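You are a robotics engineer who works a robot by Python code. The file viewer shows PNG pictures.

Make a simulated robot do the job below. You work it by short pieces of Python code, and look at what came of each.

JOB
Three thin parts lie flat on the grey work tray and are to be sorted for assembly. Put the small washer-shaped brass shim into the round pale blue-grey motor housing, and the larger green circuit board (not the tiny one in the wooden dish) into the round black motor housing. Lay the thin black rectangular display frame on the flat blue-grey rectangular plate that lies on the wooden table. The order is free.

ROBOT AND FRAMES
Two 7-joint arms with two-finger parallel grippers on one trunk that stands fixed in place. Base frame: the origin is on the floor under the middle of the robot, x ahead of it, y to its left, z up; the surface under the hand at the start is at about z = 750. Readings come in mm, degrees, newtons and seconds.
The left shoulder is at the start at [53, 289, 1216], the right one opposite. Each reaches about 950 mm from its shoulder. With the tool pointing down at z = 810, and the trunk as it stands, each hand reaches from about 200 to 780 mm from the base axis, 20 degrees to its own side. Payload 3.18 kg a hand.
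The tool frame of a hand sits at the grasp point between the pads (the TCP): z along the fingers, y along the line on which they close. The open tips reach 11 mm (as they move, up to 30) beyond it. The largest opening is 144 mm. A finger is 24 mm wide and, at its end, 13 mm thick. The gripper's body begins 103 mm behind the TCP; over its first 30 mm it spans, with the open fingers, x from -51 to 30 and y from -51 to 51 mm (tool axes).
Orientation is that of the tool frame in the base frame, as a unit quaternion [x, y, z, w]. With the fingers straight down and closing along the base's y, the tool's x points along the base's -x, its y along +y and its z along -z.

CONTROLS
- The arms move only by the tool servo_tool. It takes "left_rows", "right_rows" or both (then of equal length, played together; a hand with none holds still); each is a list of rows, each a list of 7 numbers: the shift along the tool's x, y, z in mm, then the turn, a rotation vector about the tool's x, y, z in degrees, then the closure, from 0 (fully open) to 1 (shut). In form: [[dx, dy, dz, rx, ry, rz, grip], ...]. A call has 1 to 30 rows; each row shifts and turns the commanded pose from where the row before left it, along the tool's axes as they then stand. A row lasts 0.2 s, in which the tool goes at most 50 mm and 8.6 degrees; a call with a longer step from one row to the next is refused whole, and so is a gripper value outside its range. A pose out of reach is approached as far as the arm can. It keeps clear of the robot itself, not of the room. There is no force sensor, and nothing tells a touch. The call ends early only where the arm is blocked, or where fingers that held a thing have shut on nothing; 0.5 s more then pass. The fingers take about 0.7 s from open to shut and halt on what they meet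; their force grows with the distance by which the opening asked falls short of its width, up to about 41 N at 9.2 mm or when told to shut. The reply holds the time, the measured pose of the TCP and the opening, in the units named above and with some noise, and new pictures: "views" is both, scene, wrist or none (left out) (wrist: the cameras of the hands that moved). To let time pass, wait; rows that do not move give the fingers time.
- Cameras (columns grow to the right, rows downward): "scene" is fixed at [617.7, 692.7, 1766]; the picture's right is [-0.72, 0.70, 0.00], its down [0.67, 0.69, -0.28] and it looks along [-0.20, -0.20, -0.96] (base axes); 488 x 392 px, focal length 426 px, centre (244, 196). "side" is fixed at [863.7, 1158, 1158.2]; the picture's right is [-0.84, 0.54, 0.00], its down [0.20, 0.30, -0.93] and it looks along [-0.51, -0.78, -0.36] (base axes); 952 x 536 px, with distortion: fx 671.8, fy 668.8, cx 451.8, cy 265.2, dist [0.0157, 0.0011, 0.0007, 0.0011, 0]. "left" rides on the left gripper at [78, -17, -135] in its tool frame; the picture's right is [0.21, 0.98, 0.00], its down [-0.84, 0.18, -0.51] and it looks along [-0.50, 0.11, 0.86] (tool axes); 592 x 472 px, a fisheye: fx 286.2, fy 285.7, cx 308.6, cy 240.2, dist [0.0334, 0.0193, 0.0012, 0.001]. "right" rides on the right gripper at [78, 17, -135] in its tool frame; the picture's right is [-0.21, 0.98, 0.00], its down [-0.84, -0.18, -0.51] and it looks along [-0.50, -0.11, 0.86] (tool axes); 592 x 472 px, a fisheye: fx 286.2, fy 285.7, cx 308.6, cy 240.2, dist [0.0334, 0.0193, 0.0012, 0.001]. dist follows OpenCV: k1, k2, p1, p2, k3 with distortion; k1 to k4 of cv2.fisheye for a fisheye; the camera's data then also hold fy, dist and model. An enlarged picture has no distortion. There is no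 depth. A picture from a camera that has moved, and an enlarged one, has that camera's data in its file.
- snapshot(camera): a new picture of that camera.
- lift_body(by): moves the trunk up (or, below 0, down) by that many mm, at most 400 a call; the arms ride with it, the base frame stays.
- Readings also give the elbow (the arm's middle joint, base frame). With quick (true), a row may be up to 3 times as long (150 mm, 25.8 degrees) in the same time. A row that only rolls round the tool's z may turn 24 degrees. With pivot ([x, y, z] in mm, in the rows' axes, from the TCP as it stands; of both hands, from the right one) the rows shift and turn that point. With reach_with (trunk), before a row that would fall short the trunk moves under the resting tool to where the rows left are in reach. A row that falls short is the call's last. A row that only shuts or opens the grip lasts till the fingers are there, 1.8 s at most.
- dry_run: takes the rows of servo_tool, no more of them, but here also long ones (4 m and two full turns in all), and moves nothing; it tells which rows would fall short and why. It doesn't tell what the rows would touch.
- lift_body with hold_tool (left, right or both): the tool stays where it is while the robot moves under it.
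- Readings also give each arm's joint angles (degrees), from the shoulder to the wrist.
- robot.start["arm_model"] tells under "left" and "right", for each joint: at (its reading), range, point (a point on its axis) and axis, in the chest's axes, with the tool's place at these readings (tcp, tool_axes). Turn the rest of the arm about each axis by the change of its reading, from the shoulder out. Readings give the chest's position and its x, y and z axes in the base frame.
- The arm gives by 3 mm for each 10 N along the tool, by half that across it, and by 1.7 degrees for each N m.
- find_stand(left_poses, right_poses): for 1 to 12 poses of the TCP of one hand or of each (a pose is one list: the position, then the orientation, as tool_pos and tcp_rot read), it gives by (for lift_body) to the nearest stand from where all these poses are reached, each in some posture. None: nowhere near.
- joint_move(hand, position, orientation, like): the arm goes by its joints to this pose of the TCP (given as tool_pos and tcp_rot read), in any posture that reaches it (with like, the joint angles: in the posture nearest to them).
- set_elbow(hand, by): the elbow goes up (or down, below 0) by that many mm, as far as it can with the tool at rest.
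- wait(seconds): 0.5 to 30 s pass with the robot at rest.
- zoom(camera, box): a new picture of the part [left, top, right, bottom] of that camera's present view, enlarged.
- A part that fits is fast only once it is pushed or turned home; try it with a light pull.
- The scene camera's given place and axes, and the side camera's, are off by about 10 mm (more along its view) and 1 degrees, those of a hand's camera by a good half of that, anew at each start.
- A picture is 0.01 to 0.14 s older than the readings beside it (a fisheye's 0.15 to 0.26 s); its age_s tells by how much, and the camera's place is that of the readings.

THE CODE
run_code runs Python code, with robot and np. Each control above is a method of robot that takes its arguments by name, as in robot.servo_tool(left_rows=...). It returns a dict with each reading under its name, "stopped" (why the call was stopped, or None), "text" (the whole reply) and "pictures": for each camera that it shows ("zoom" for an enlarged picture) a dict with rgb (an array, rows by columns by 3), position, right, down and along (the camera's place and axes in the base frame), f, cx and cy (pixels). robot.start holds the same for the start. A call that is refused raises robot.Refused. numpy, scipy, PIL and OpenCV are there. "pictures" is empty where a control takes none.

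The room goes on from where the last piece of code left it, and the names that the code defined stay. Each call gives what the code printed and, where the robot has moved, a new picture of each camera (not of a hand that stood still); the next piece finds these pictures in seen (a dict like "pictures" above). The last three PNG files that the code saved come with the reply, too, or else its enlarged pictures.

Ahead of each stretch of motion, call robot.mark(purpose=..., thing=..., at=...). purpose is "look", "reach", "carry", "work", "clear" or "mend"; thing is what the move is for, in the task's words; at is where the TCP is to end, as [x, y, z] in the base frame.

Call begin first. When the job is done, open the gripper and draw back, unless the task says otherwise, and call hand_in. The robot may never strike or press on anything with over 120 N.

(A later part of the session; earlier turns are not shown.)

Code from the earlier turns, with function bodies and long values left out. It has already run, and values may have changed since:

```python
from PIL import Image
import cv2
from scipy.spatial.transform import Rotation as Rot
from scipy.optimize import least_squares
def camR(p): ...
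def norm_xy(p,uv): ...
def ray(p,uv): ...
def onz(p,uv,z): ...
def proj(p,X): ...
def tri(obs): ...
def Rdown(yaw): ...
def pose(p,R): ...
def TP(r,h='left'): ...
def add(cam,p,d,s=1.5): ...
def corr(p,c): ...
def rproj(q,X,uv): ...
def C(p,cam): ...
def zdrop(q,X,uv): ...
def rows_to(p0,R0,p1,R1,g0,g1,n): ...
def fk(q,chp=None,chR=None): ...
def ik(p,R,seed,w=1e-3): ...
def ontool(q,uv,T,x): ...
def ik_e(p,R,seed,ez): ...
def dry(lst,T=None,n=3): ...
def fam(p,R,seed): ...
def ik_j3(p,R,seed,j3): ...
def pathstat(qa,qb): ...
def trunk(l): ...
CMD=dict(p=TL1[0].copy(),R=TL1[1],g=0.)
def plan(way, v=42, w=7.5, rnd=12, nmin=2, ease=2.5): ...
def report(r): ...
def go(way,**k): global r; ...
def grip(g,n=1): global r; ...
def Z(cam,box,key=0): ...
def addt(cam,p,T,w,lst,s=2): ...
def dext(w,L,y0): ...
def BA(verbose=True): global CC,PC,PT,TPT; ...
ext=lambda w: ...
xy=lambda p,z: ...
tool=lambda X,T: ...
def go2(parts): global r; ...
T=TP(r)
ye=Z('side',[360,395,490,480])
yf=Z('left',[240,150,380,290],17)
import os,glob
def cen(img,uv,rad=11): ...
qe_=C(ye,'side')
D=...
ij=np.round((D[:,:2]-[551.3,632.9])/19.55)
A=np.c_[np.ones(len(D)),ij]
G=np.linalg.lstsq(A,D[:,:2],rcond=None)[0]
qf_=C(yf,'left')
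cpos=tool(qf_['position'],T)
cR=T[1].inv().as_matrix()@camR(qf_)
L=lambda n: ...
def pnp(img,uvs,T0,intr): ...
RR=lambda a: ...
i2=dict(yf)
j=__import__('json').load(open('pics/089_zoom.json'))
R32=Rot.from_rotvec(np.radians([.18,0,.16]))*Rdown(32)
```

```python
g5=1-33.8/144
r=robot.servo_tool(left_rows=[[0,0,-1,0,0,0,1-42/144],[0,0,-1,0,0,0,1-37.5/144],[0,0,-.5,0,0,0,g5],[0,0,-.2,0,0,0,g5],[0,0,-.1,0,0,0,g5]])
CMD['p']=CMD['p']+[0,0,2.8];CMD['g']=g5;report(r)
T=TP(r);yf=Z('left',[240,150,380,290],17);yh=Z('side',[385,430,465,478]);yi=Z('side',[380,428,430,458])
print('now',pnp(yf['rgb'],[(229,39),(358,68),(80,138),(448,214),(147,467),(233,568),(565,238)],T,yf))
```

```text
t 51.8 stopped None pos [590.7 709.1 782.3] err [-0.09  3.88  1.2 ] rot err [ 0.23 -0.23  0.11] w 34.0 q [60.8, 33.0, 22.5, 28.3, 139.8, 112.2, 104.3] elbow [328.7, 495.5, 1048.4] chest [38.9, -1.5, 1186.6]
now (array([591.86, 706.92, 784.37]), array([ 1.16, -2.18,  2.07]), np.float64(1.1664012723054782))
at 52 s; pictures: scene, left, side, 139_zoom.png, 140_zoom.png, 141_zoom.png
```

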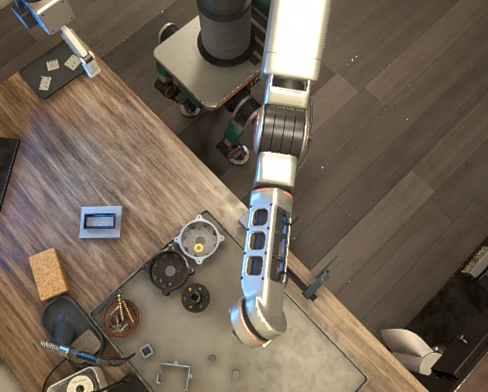

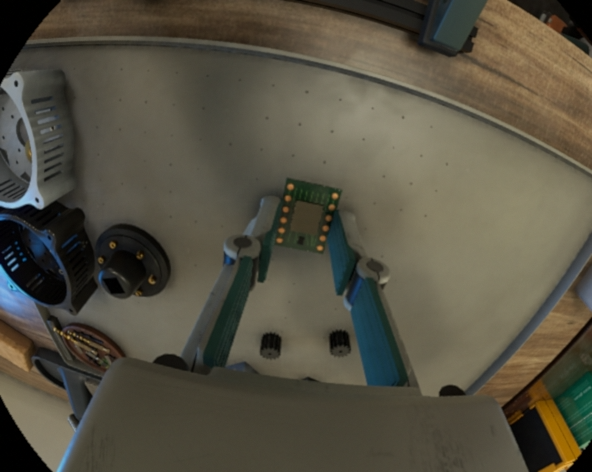

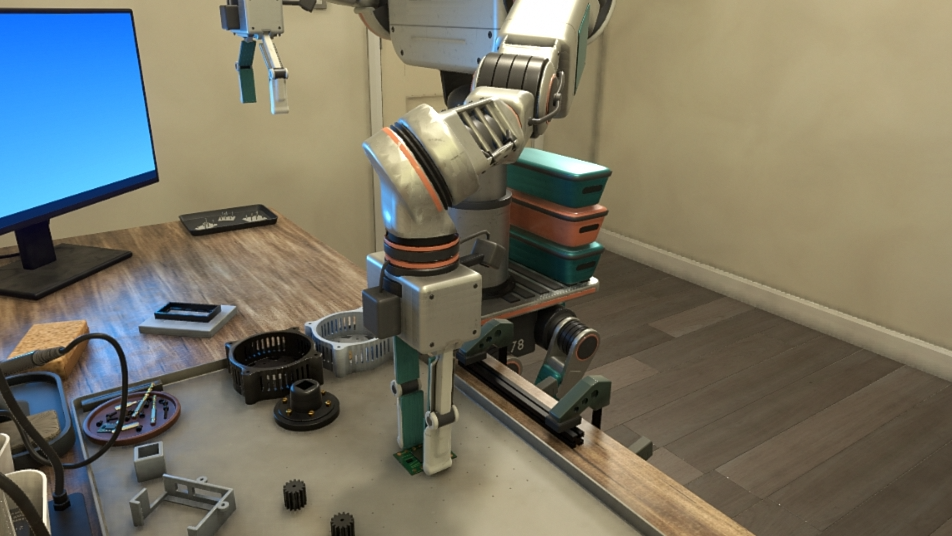

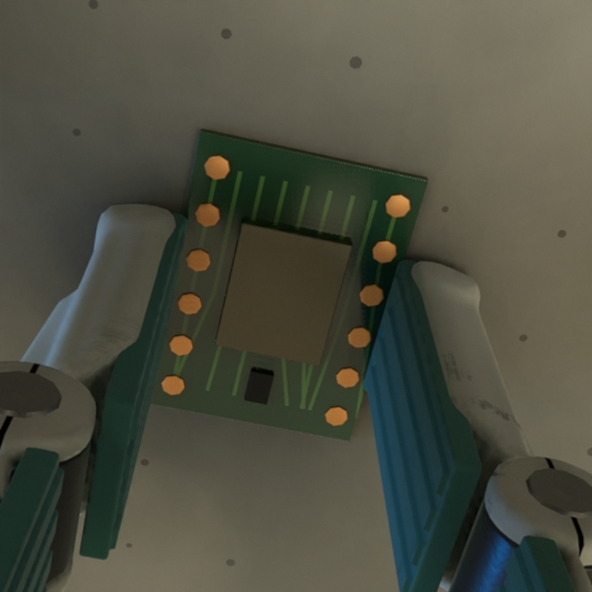

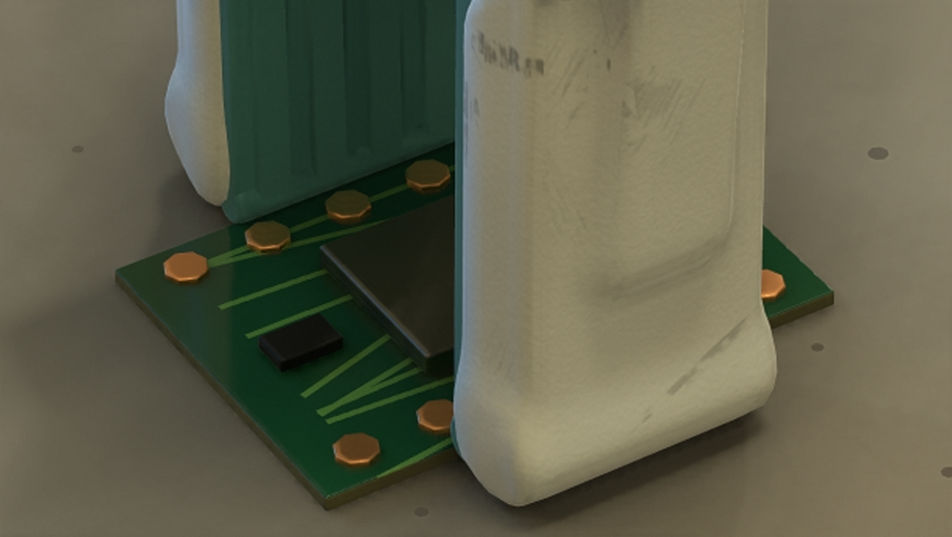

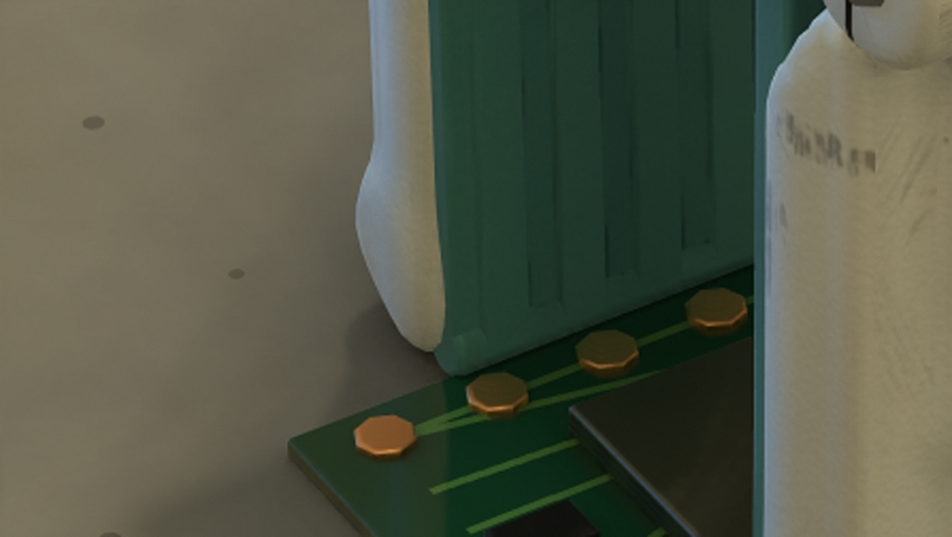

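```python
import json
def intr(n):
    j=json.load(open('pics/%03d_zoom.json'%n));q=dict(f=j['f'],cx=j['cx'],cy=j['cy'],position=cpos);q['right'],q['down'],q['along']=cR.T;return q
def crop(n,c,s=40,k=8): return Image.fromarray(L(n)).crop((c[0]-s,c[1]-s,c[0]+s,c[1]+s)).resize((2*s*k//2,2*s*k//2),Image.BICUBIC).point(lambda v:min(255,int(v*2.2)))
for n,w,a,b in [(85,34.3,(167,203),(417,254)),(93,22,(214,212),(372,246)),(139,34.0,(187,218),(398,262)),(113,46.9,(146,211),(440,269)),(132,47.6,(142,207),(443,268))]:
    q=intr(n);A,B=onz(q,a,28),onz(q,b,28);print(n,w,A,B,B[1]-A[1])
yk=Z('left',[262,195,302,245]);yl=Z('left',[312,205,352,255])
im=Image.fromarray(np.hstack([yk['rgb'],yl['rgb']])).point(lambda v:min(255,int(v*2)));im.save('a.png')
yi=Z('side',[392,438,422,456]);Image.fromarray(yi['rgb']).point(lambda v:min(255,int(v*1.8))).save('b.png')
```

```text
85 34.3 [ 12.3  -16.14  28.  ] [12.2  17.92 28.  ] 34.063689432990216
93 22 [12.36 -9.86 28.  ] [12.05 11.73 28.  ] 21.5879574649082
139 34.0 [ 12.47 -16.12  28.  ] [12.21 17.85 28.  ] 33.96964218435116
113 46.9 [ 12.26 -22.52  28.  ] [12.46 24.7  28.  ] 47.217652267049985
132 47.6 [-81.78  -6.82  28.  ] [-82.75   9.77  28.  ] 16.586703172840846
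at 52 s; pictures: a.png, b.png
```

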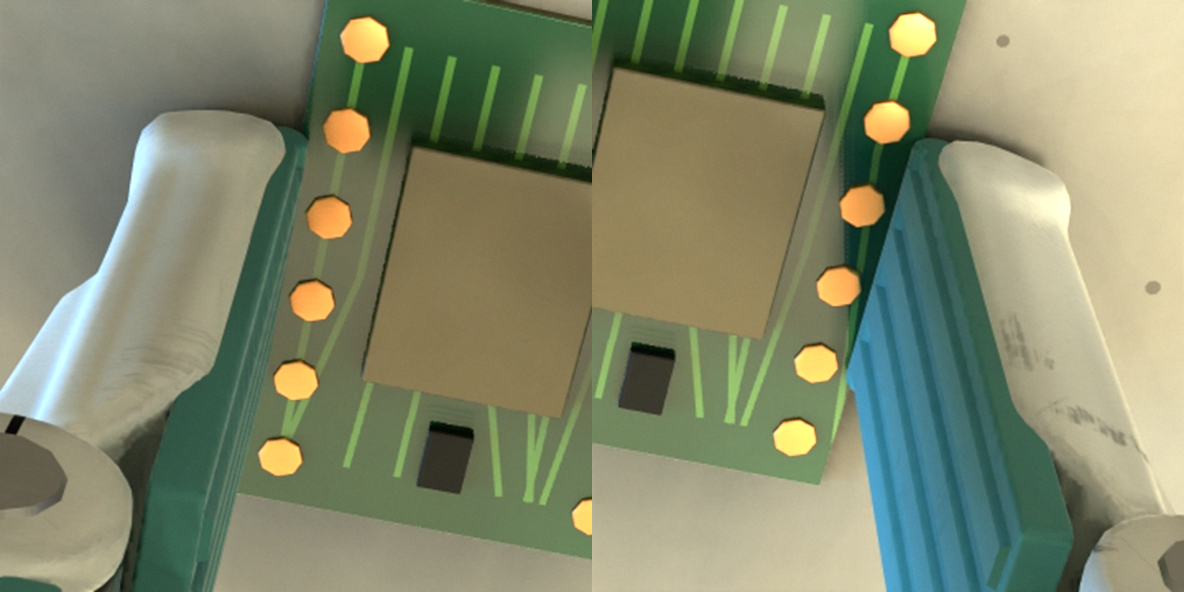

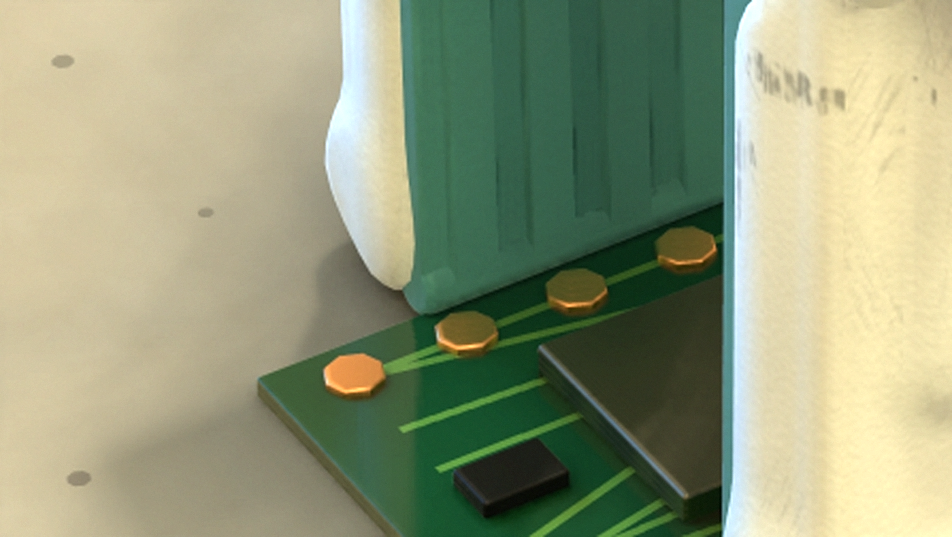

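```python
def sidecam(n):
    j=json.load(open('pics/%03d_zoom.json'%n));return C({k:(np.array(v) if isinstance(v,list) else v) for k,v in j.items()},'side')
def lip(nside,uvs,yface):
    q=sidecam(nside)
    for uv in uvs:
        o,d=ray(q,uv);dd=d[1:]/np.linalg.norm(d[1:]);n=np.array([dd[1],-dd[0]]);n*=np.sign(n[1])
        print('  ',[round((n@o[1:]+rr-n[0]*(yface-rr))/n[1]-rr-752.2,2) for rr in (.8,1.2,1.8)])
def yface(nh,uv,dots,T0):
    q=intr(nh);p=pnp(L(nh),dots,T0,q)[0];return (p+T0[1].apply(onz(q,uv,28.3)))[1]
dots=[(229,39),(358,68),(80,138),(448,214),(147,467),(233,568),(565,238)]
y=yface(133,(142,207),dots,(np.array([591.1,706.7,783.4]),RR([.1,-.1,.1])));print('open, on tray',y);lip(136,[(420,362),(715,248)],y)
y=yface(139,(187,218),dots,(np.array([591.1,706.7,783.4]),RR([.1,-.1,.1])));print('now',y);lip(141,[(465,374),(750,265)],y)
print(pnp(L(133),dots,(np.array([591.1,706.7,783.4]),RR([.1,-.1,.1])),intr(133))[0],pnp(L(139),dots,(np.array([591.1,706.7,783.4]),RR([.1,-.1,.1])),intr(139))[0])
q=C(yi,'side');X=onz(q,(258,381),753.3);print('board corner',X,zdrop(q,X,(259,400)))
im=Image.new('RGB',(1200,600))
im.paste(Image.fromarray(L(84)).crop((155,235,275,355)).resize((600,600),Image.BICUBIC),(0,0));im.paste(Image.fromarray(L(84)).crop((450,300,570,420)).resize((600,600),Image.BICUBIC),(600,0))
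im.point(lambda v:min(255,int(v*1.7))).save('a.png')
im=Image.new('RGB',(1200,600))
im.paste(Image.fromarray(L(15)).crop((85,270,205,390)).resize((600,600),Image.BICUBIC),(0,0));im.paste(Image.fromarray(L(15)).crop((645,330,725,410)).resize((600,600),Image.BICUBIC),(600,0));im.save('b.png')
```

```text
open, on tray 683.1277067425016
   [np.float64(0.16), np.float64(-0.05), np.float64(-0.37)]
   [np.float64(0.24), np.float64(0.03), np.float64(-0.29)]
now 690.8849853345689
   [np.float64(0.98), np.float64(0.76), np.float64(0.44)]
   [np.float64(0.87), np.float64(0.66), np.float64(0.34)]
[591.34 706.34 783.86] [591.89 706.98 784.49]
board corner [616.32 690.52 753.3 ] (np.float64(751.9), np.float64(0.501246857625971))
at 52 s; pictures: a.png, b.png
```

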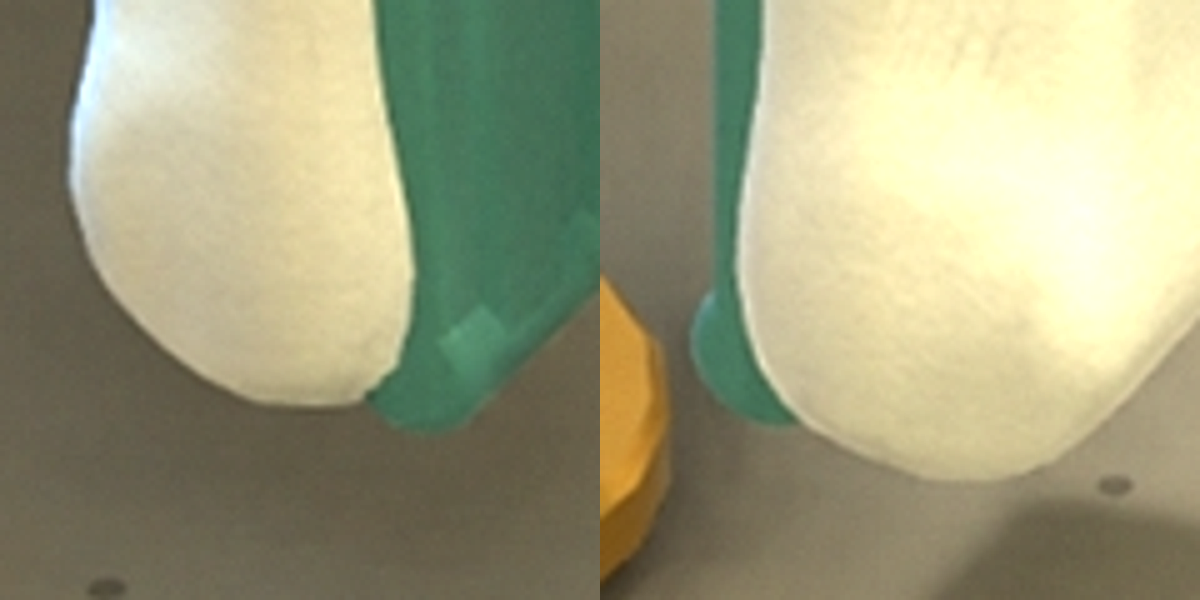

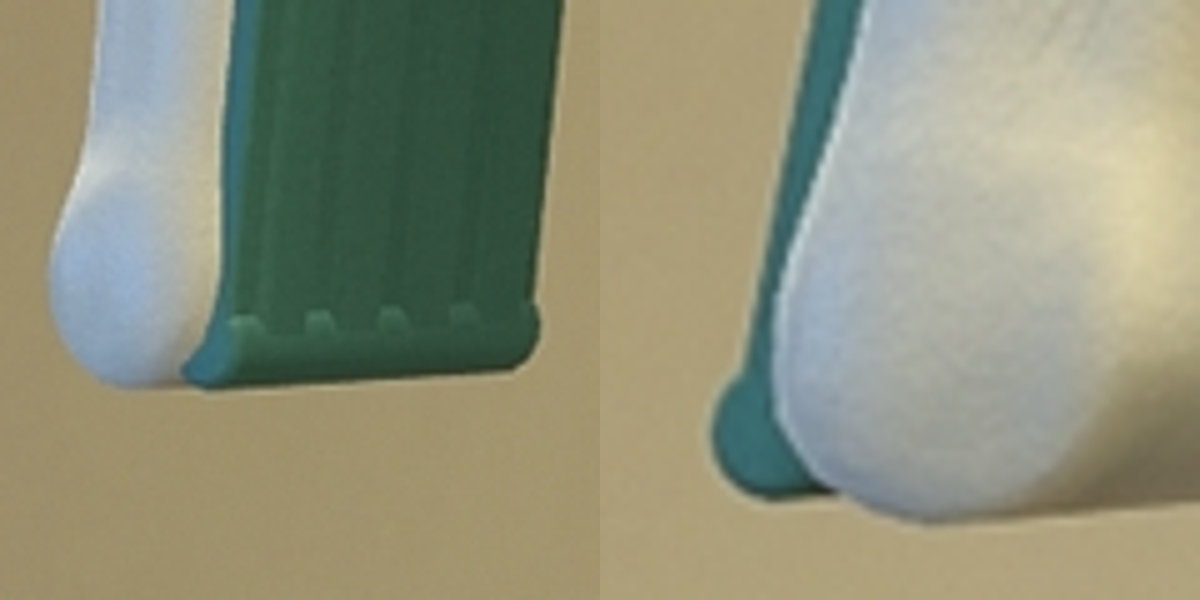

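```python
print(r['text'])
for n,q,c in [('hover',[57.7,32.6,19.8,35.3,140.4,118.9,102.3],795),('touch1',[58.6,32.4,21.2,32.1,140.6,115.1,103.7],782.3),('closed',[58.6,32.4,21.2,32.2,140.6,115.2,103.7],782.3),('edge',[59.4,32.5,21.5,30.6,140.4,113.9,104.2],778.8),('open',[61.5,33.1,22.5,26.8,139.9,111.4,104.6],778.3),('now',[60.8,33.0,22.5,28.3,139.8,112.2,104.3],781.1)]:
    print(n,c,fk(np.array(q))[0])
q=C(yi,'side');qh_=intr(139);pp=np.array([591.89,706.98,784.49]);R_=RR([.1,-.1,.1]).as_matrix();qh_['position']=pp+R_@cpos;qh_['right'],qh_['down'],qh_['along']=(R_@cR).T
for a,b,c in [((539,347),(217,347),(540,369)),((686,498),(322,363),(687,521))]:
    X,e=tri([(q,a),(qh_,b)]);print('chip',X,e,zdrop(q,X,c))
```

```text
t: 51.8
left_tool_pos: [590.7, 709.1, 782.3]
left_tcp_rot: [-0.001, 1.0, 0.002, 0.002]
left_gripper_width: 34.0
left_joint angles: [60.8, 33.0, 22.5, 28.3, 139.8, 112.2, 104.3]
left_elbow: [328.7, 495.5, 1048.4]
right_tool_pos: [493.3, 35.2, 1005.5]
right_tcp_rot: [0.0, 1.0, 0.0, 0.001]
right_gripper_width: 143.6
right_joint angles: [105.3, 5.5, -94.0, 88.1, -110.9, 106.3, -131.8]
right_elbow: [415.9, -293.5, 1264.5]
left joints allow a turn about the tool's z of: [280.0, -70.0]
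trunk travel left (down, up): [-266.0, 104.0]
chest position: [38.9, -1.5, 1186.6]
chest axes: [[0.9991, 0.0001, -0.0435], [0.0, 1.0, 0.0006], [0.0435, -0.0006, 0.9991]]
hover 795 [591.54 700.12 793.2 ]
touch1 782.3 [592.11 701.91 781.87]
closed 782.3 [592.37 701.83 782.46]
edge 778.8 [592.58 703.58 780.85]
open 778.3 [592.01 708.51 780.23]
now 781.1 [591.85 709.69 782.14]
chip [601.48 699.72 755.54] [np.float64(0.06116139685799452), np.float64(0.061161396857827836)] (np.float64(753.8899228086614), np.float64(1.5009536472969627))
chip [601.17 717.37 755.19] [np.float64(0.22296076654414515), np.float64(0.22296076654418984)] (np.float64(753.5859297460652), np.float64(2.731643785691021))
at 52 s; pictures: none, as the robot has not moved
```

```python
ga=1-37.2/144;g5=1-34/144
r=robot.servo_tool(left_rows=[[0,0,1,0,0,0,ga],[0,0,2,0,0,0,ga],[0,0,2,0,0,0,ga],[0,0,.5,0,0,0,ga]])
CMD['p']=CMD['p']+[0,0,-5.5];CMD['g']=ga;report(r);print(r['chest axes'])
def look():
    global T,yf,yi
    T=TP(r);yf=Z('left',[240,150,380,290],17);yi=Z('side',[392,438,422,456])
    print(pnp(yf['rgb'],dots,(np.array([591.1,706.7,783.4]),RR([.1,-.1,.1])),yf)[0])
    Image.fromarray(yf['rgb']).point(lambda v:min(255,int(v*1.8))).save('a.png');Image.fromarray(yi['rgb']).point(lambda v:min(255,int(v*1.8))).save('b.png')
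look();os.replace('b.png','c.png')
r=robot.servo_tool(left_rows=[[0,0,.1,0,0,0,g5],[0,0,.1,0,0,0,g5],[0,0,.1,0,0,0,g5]])
CMD['p']=CMD['p']+[0,0,-.3];CMD['g']=g5;report(r);print(r['chest axes'])
look()
```

```text
t 53.1 stopped None pos [591.6 708.4 782. ] err [0.81 3.18 6.4 ] rot err [0.23 0.   0.23] w 37.5 q [62.4, 33.2, 22.7, 25.3, 139.7, 110.2, 105.3] elbow [330.6, 496.2, 1056.8] chest [38.1, -2.1, 1186.7]
[[0.9991, 0.0001, -0.0427], [0.0, 1.0, 0.0013], [0.0427, -0.0012, 0.9991]]
[592.31 707.1  783.85]
t 54.3 stopped None pos [591.9 708.2 782.5] err [1.11 2.98 7.2 ] rot err [ 0.34 -0.34  0.46] w 33.8 q [61.4, 33.0, 22.8, 27.2, 139.7, 111.2, 105.0] elbow [330.2, 499.8, 1053.4] chest [38.4, -2.0, 1186.7]
[[0.9991, 0.0, -0.0429], [0.0, 1.0, 0.0011], [0.0429, -0.0011, 0.9991]]
[592.39 706.86 784.78]
at 54 s; pictures: scene, side, c.png, a.png, b.png
```

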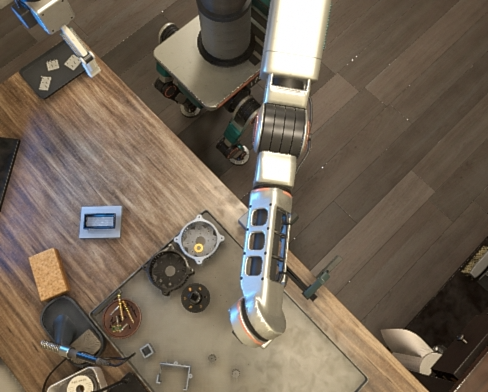

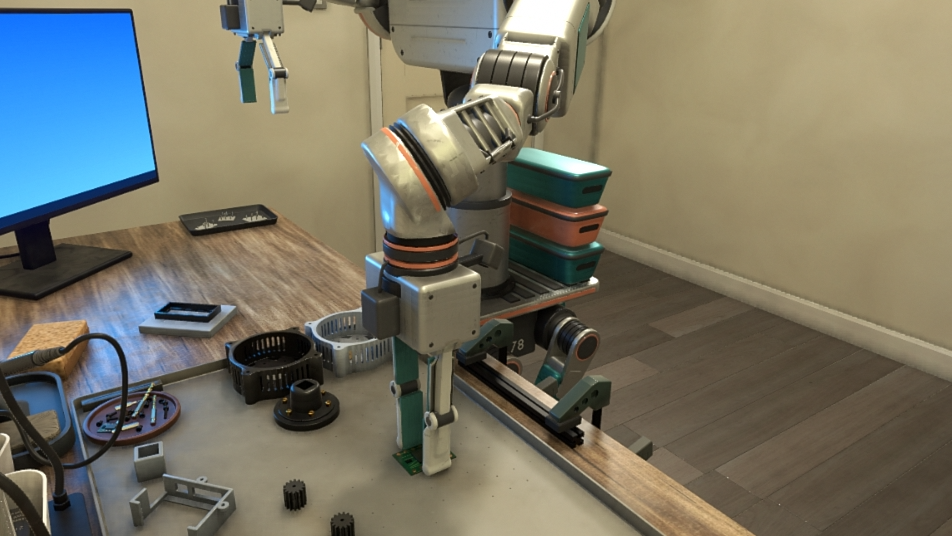

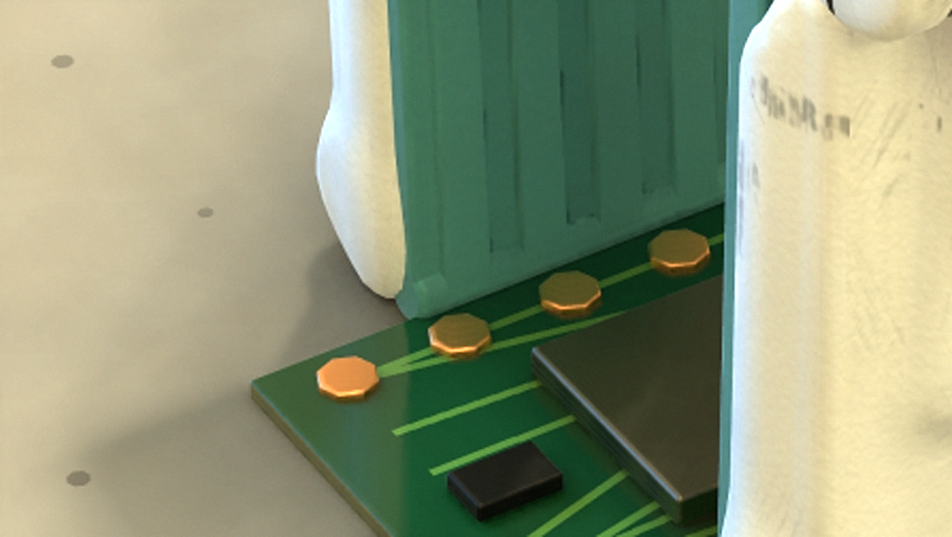

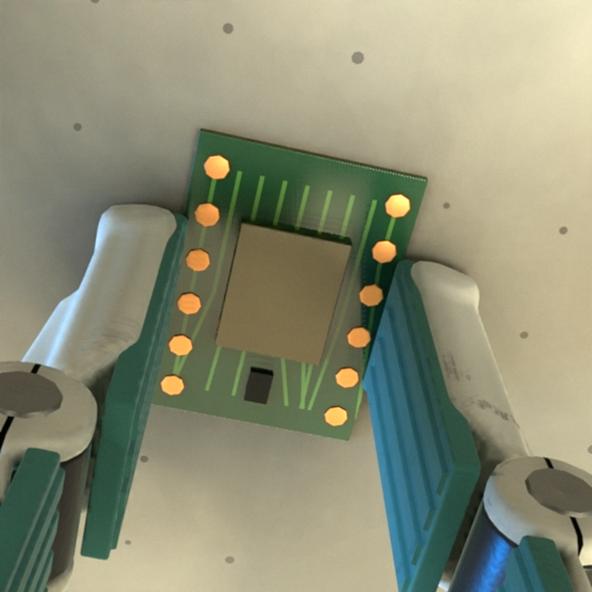

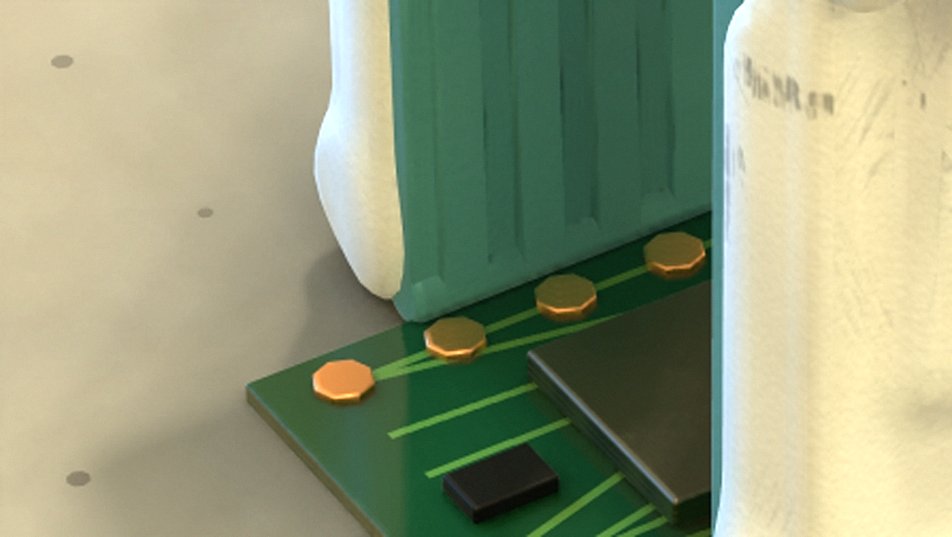

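```python
fs=sorted(glob.glob('pics/*zoom.png'))[-4:];print(fs)
n=int(os.path.basename(fs[0])[:3]);m=int(os.path.basename(fs[2])[:3])
im=Image.new('RGB',(1400,700))
for i,k in enumerate((n,m)): im.paste(Image.fromarray(L(k)).crop((110,110,460,460)).resize((700,700),Image.BICUBIC),(700*i,0))
im.point(lambda v:min(255,int(v*1.8))).save('a.png')
```

```text
['pics/147_zoom.png', 'pics/148_zoom.png', 'pics/150_zoom.png', 'pics/151_zoom.png']
at 54 s; pictures: a.png
```

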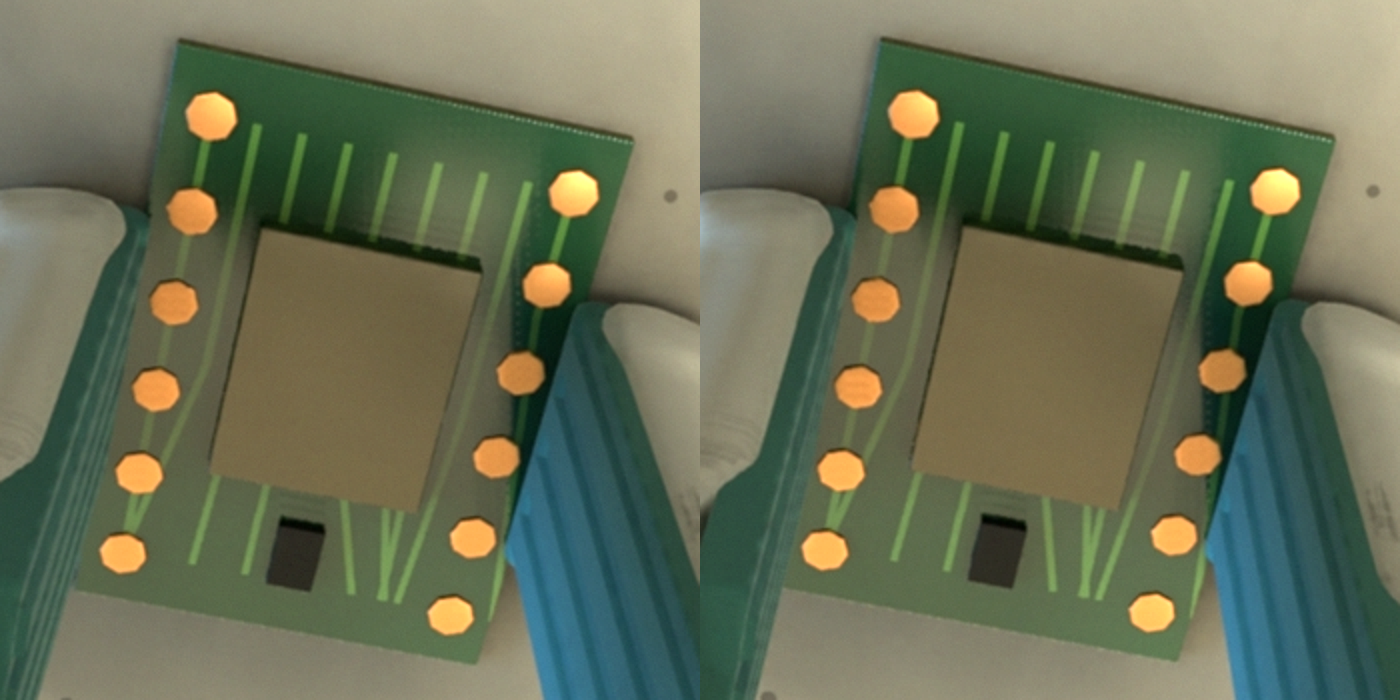

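```python
go([(xy(CMD['p'],789.5),Rdown(0),g5)],v=5,ease=1)
print(r['chest axes']);look()
```

```text
t 55.6 stopped None pos [591.  706.  785.7] err [ 0.21  0.78 -3.8 ] rot err [0.11 0.11 0.34] w 33.7 q [60.4, 32.7, 22.5, 29.8, 139.0, 114.0, 103.6] elbow [329.5, 497.9, 1052.6] chest [40.8, 0.5, 1185.7]
[[0.999, 0.0, -0.0442], [0.0, 1.0, 0.0], [0.0442, 0.0, 0.999]]
[592.02 705.61 786.25]
at 56 s; pictures: scene, left, side, a.png, b.png
```

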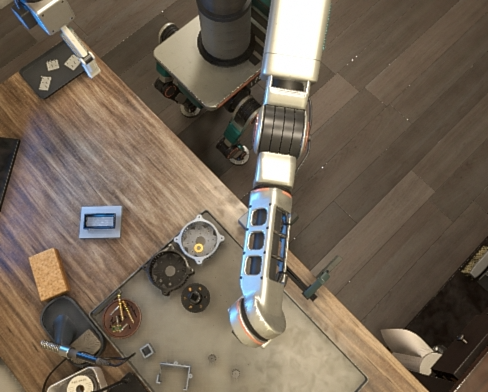

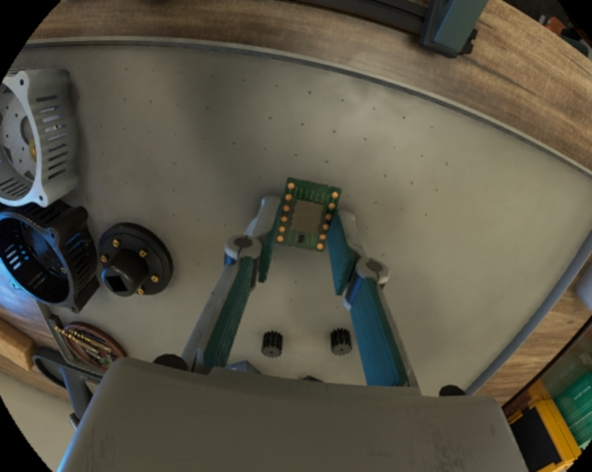

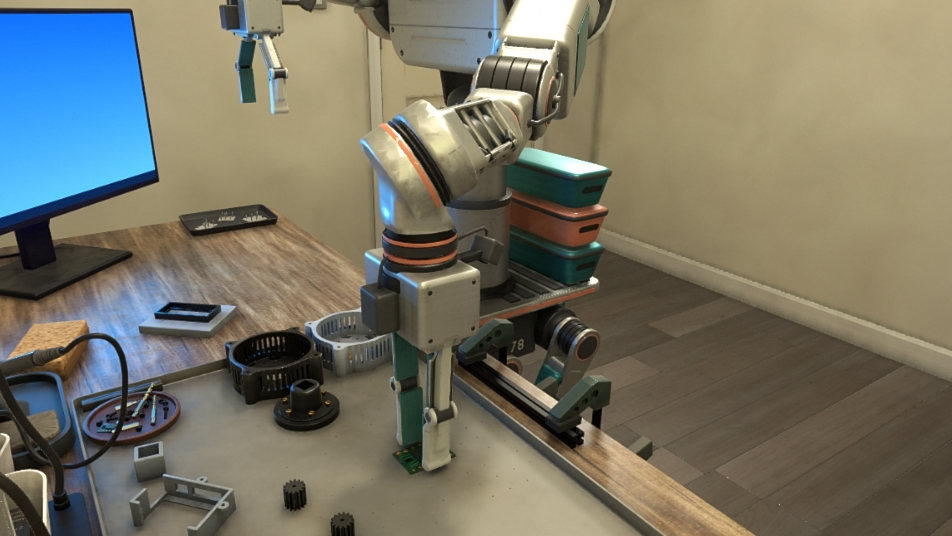

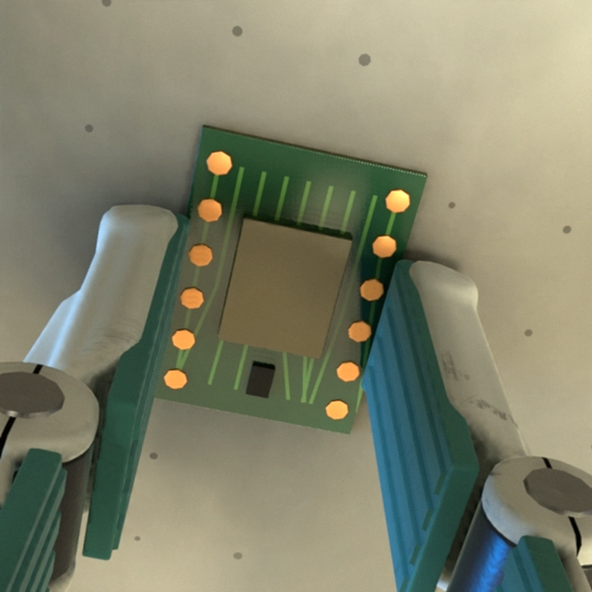

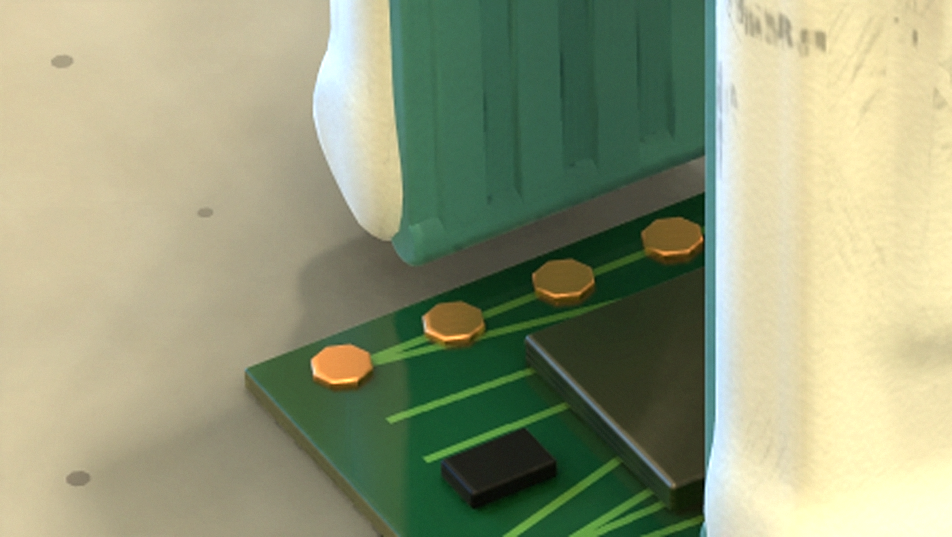

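```python
def toolcam(p):
    q=dict(f=p['f'],cx=p['cx'],cy=p['cy'],position=cpos);q['right'],q['down'],q['along']=cR.T;return q
q=toolcam(yf);B=np.array([onz(q,uv,786.25-753.4) for uv in [(203,125),(427,174),(351,434),(155,397)]]);print(B,B.mean(0))
dy=float(B[:,1].mean()-.87);print(dy)
ga=1-38/144
grip(ga)
r=robot.servo_tool(left_rows=[[0,dy,1,0,0,0,ga],[0,0,2.5,0,0,0,ga],[0,0,3,0,0,0,ga],[0,0,3,0,0,0,ga],[0,0,1.5,0,0,0,ga]])
CMD['p']=CMD['p']+[0,dy,-11];report(r);print(r['chest axes']);look()
```

```text
[[ 25.98 -16.32  32.85]
 [ 25.69  19.33  32.85]
 [-24.07  19.35  32.85]
 [-23.86 -15.96  32.85]] [ 0.94  1.6  32.85]
0.7311705770920104
t 56.2 stopped None pos [592.3 706.4 787.6] err [ 1.51  1.18 -1.9 ] rot err [0.11 0.11 0.34] w 37.5 q [60.5, 32.7, 22.4, 29.8, 139.0, 114.0, 103.6] elbow [329.5, 497.9, 1052.6] chest [40.8, 0.5, 1185.8]
t 57.7 stopped None pos [591.4 708.3 783.6] err [0.61 2.35 5.1 ] rot err [0.   0.   0.34] w 37.5 q [61.9, 33.0, 23.3, 26.4, 139.1, 110.9, 104.9] elbow [330.2, 499.2, 1057.4] chest [39.2, -1.7, 1186.3]
[[0.9991, 0.0, -0.0429], [0.0, 1.0, 0.001], [0.0429, -0.001, 0.9991]]
[592.25 706.64 783.99]
at 58 s; pictures: scene, left, side, a.png, b.png
```

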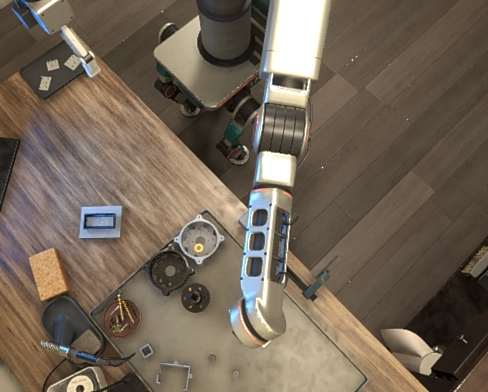

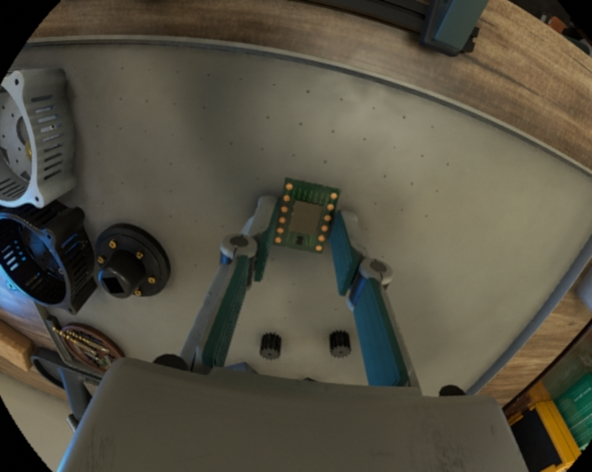

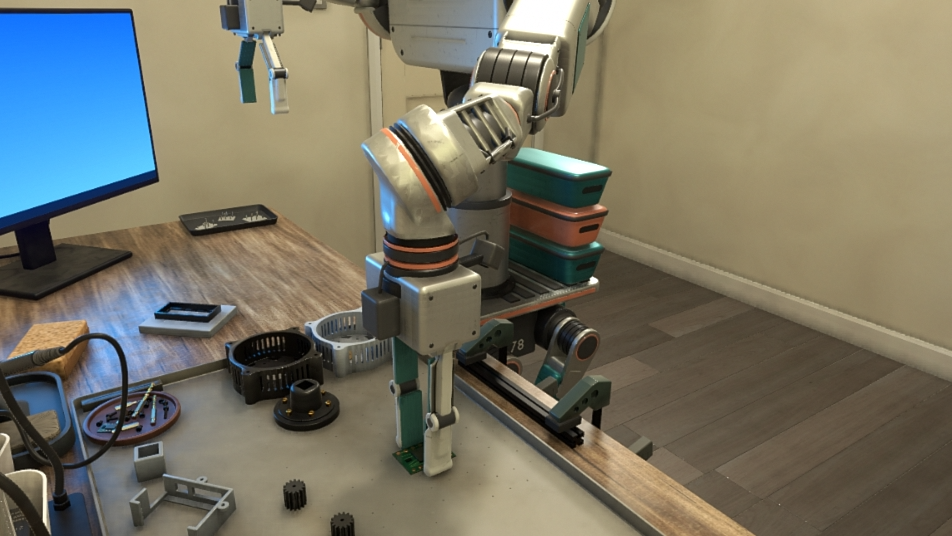

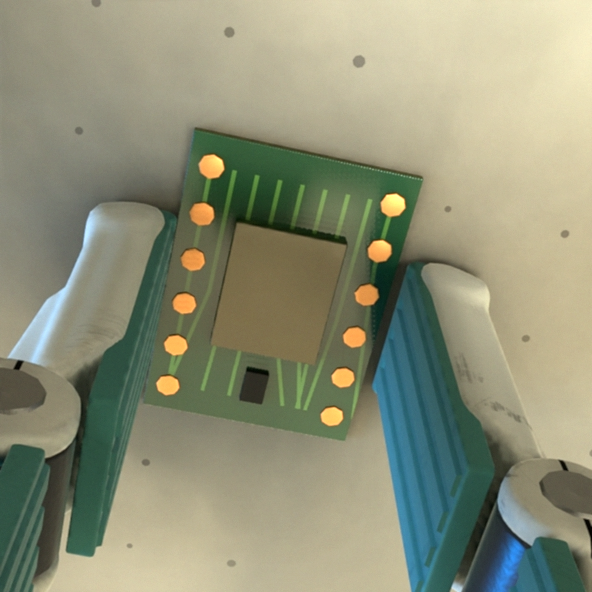

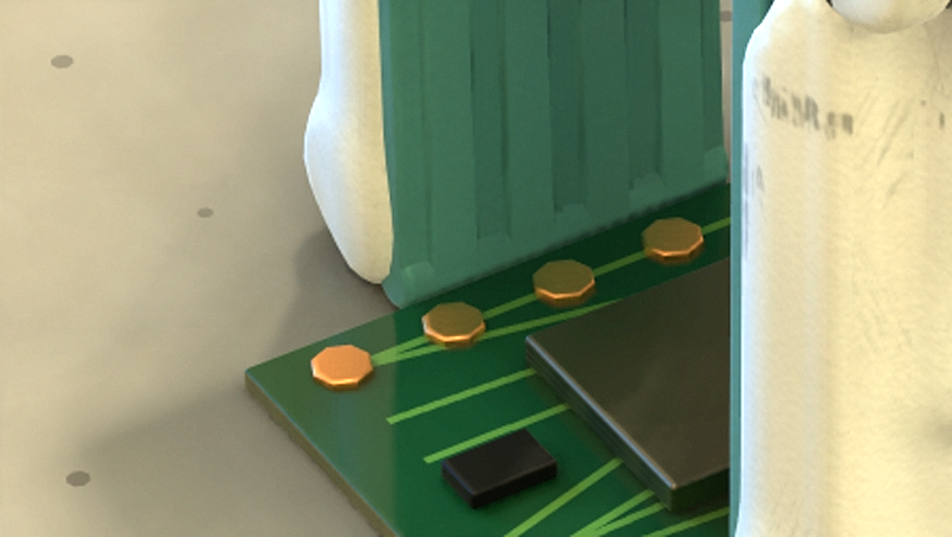

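```python
g5=1-34.95/144
r=robot.servo_tool(left_rows=[[0,0,.1,0,0,0,g5],[0,0,.1,0,0,0,g5],[0,0,.1,0,0,0,g5]])
CMD['p']=CMD['p']+[0,0,-.3];CMD['g']=g5;report(r);print(r['chest axes'])
look()
```

```text
t 58.6 stopped None pos [591.7 708.4 783.6] err [0.91 2.45 5.4 ] rot err [ 0.   -0.11  0.34] w 35.2 q [61.9, 33.0, 23.3, 26.4, 139.2, 110.9, 104.9] elbow [329.8, 498.5, 1056.9] chest [39.4, -1.7, 1186.1]
[[0.9991, 0.0, -0.0432], [0.0, 1.0, 0.001], [0.0432, -0.001, 0.9991]]
[592.41 706.69 784.25]
at 59 s; pictures: scene, side, a.png, b.png
```

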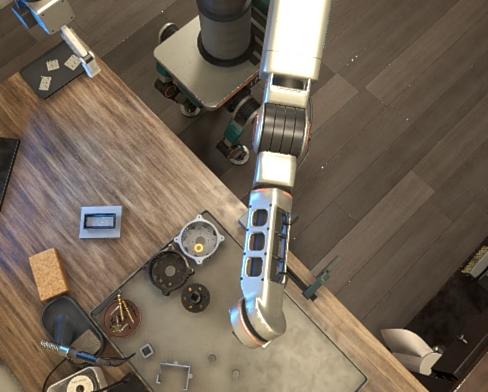

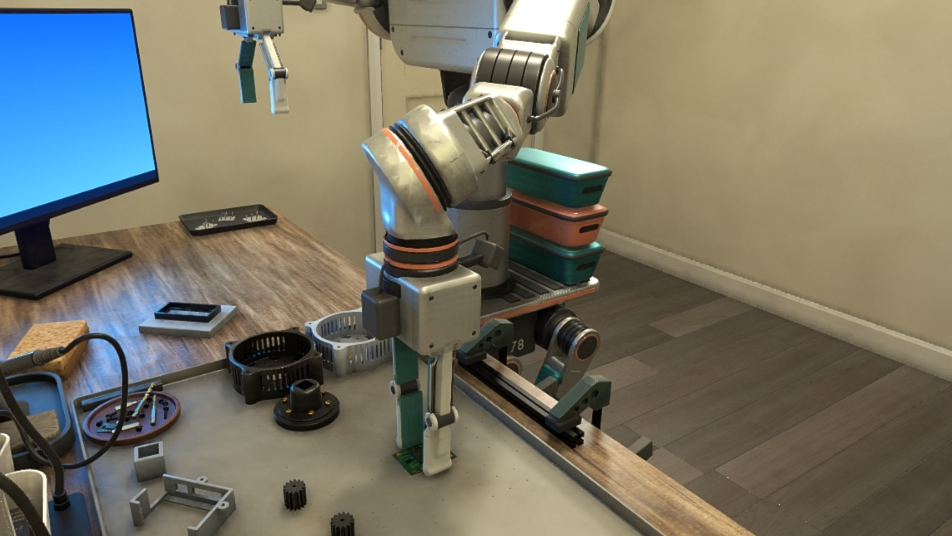

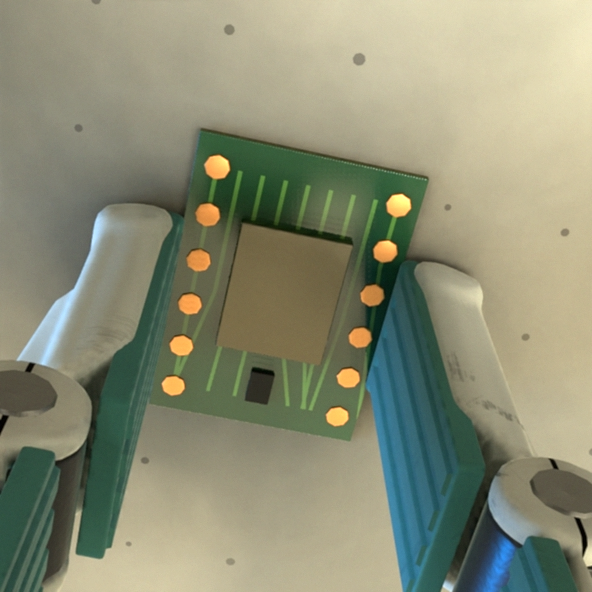

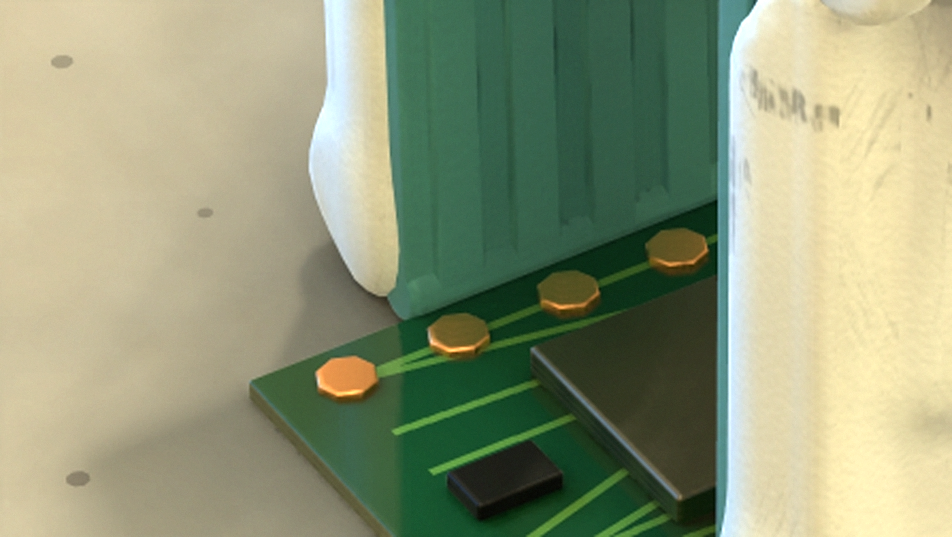

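```python
go([(xy(CMD['p'],792),Rdown(0),g5)],v=5,ease=1)
print(r['chest axes']);look()
```

```text
t 59.8 stopped None pos [591.6 707.7 789.6] err [ 0.81  1.75 -2.4 ] rot err [ 0.   -0.11  0.23] w 34.4 q [60.4, 32.7, 22.9, 30.3, 138.4, 114.6, 103.1] elbow [332.8, 495.6, 1049.6] chest [39.2, -1.0, 1186.1]
[[0.999, 0.0, -0.0442], [0.0, 1.0, 0.0], [0.0442, 0.0, 0.999]]
[590.61 705.72 786.94]
at 60 s; pictures: scene, left, side, a.png, b.png
```

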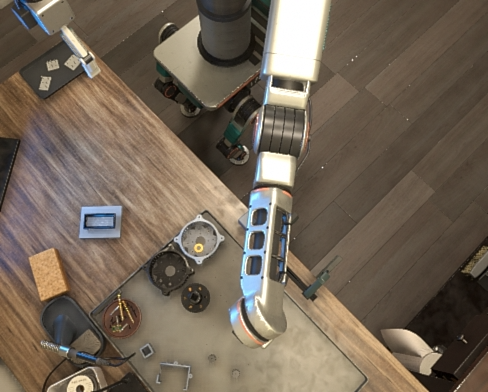

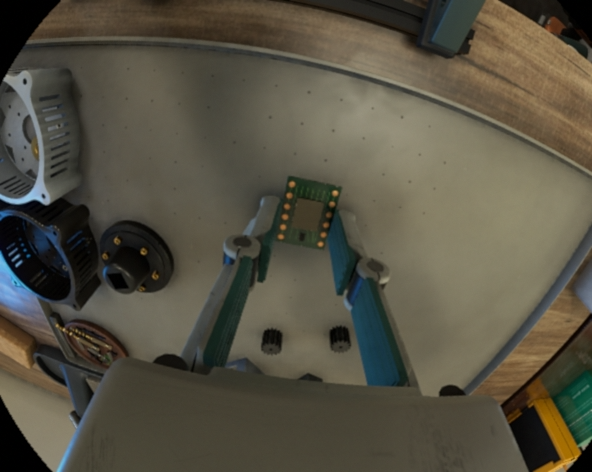

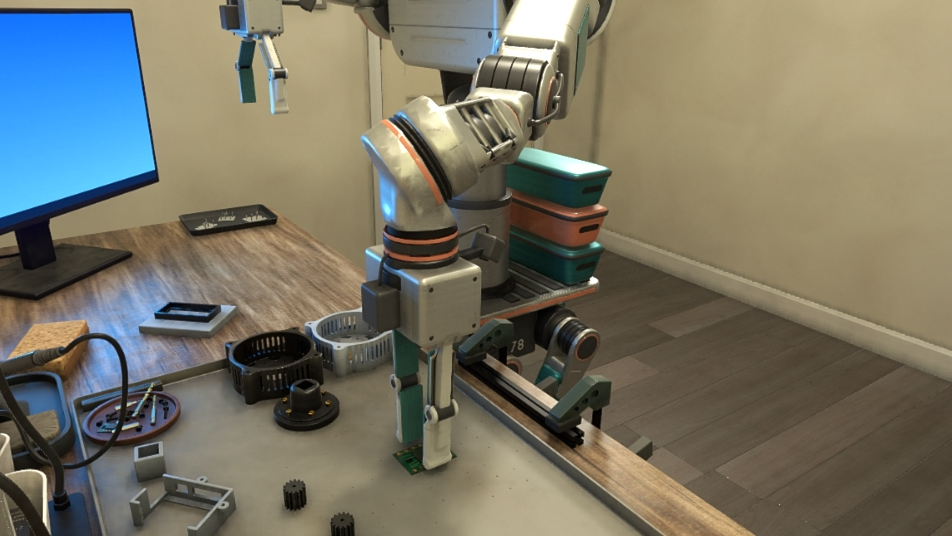

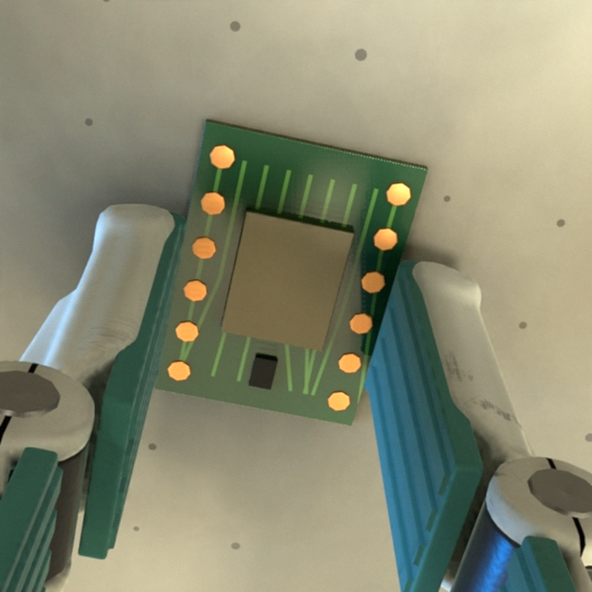

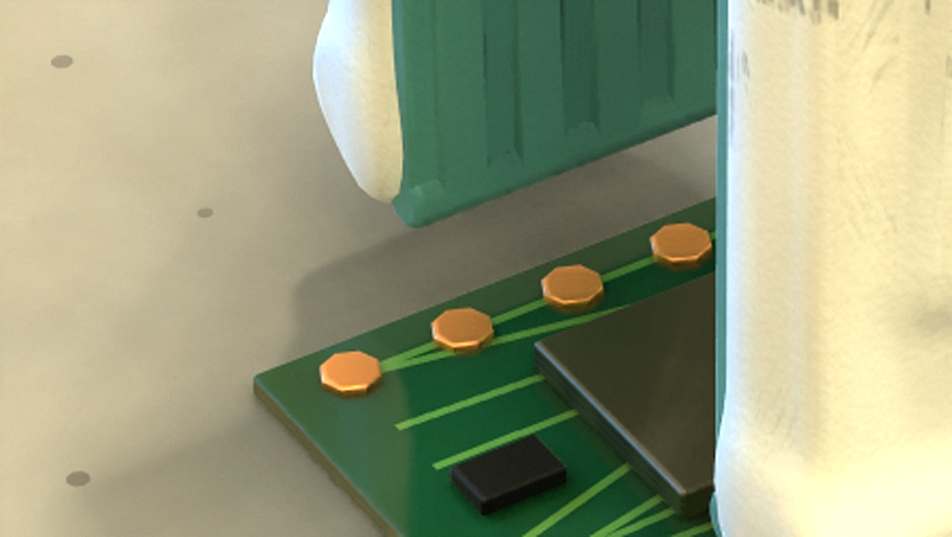

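```python
T=TP(r)
ym=Z('side',[420,200,560,290]);yn=Z('side',[430,300,650,460]);yo=Z('left',[120,0,520,90],18)
for p,n in ((ym,'a'),(yn,'b'),(yo,'c')): Image.fromarray(p['rgb']).point(lambda v:min(255,int(255*(v/255)**.65))).save(n+'.png')
```

```text
at 60 s; pictures: a.png, b.png, c.png
```

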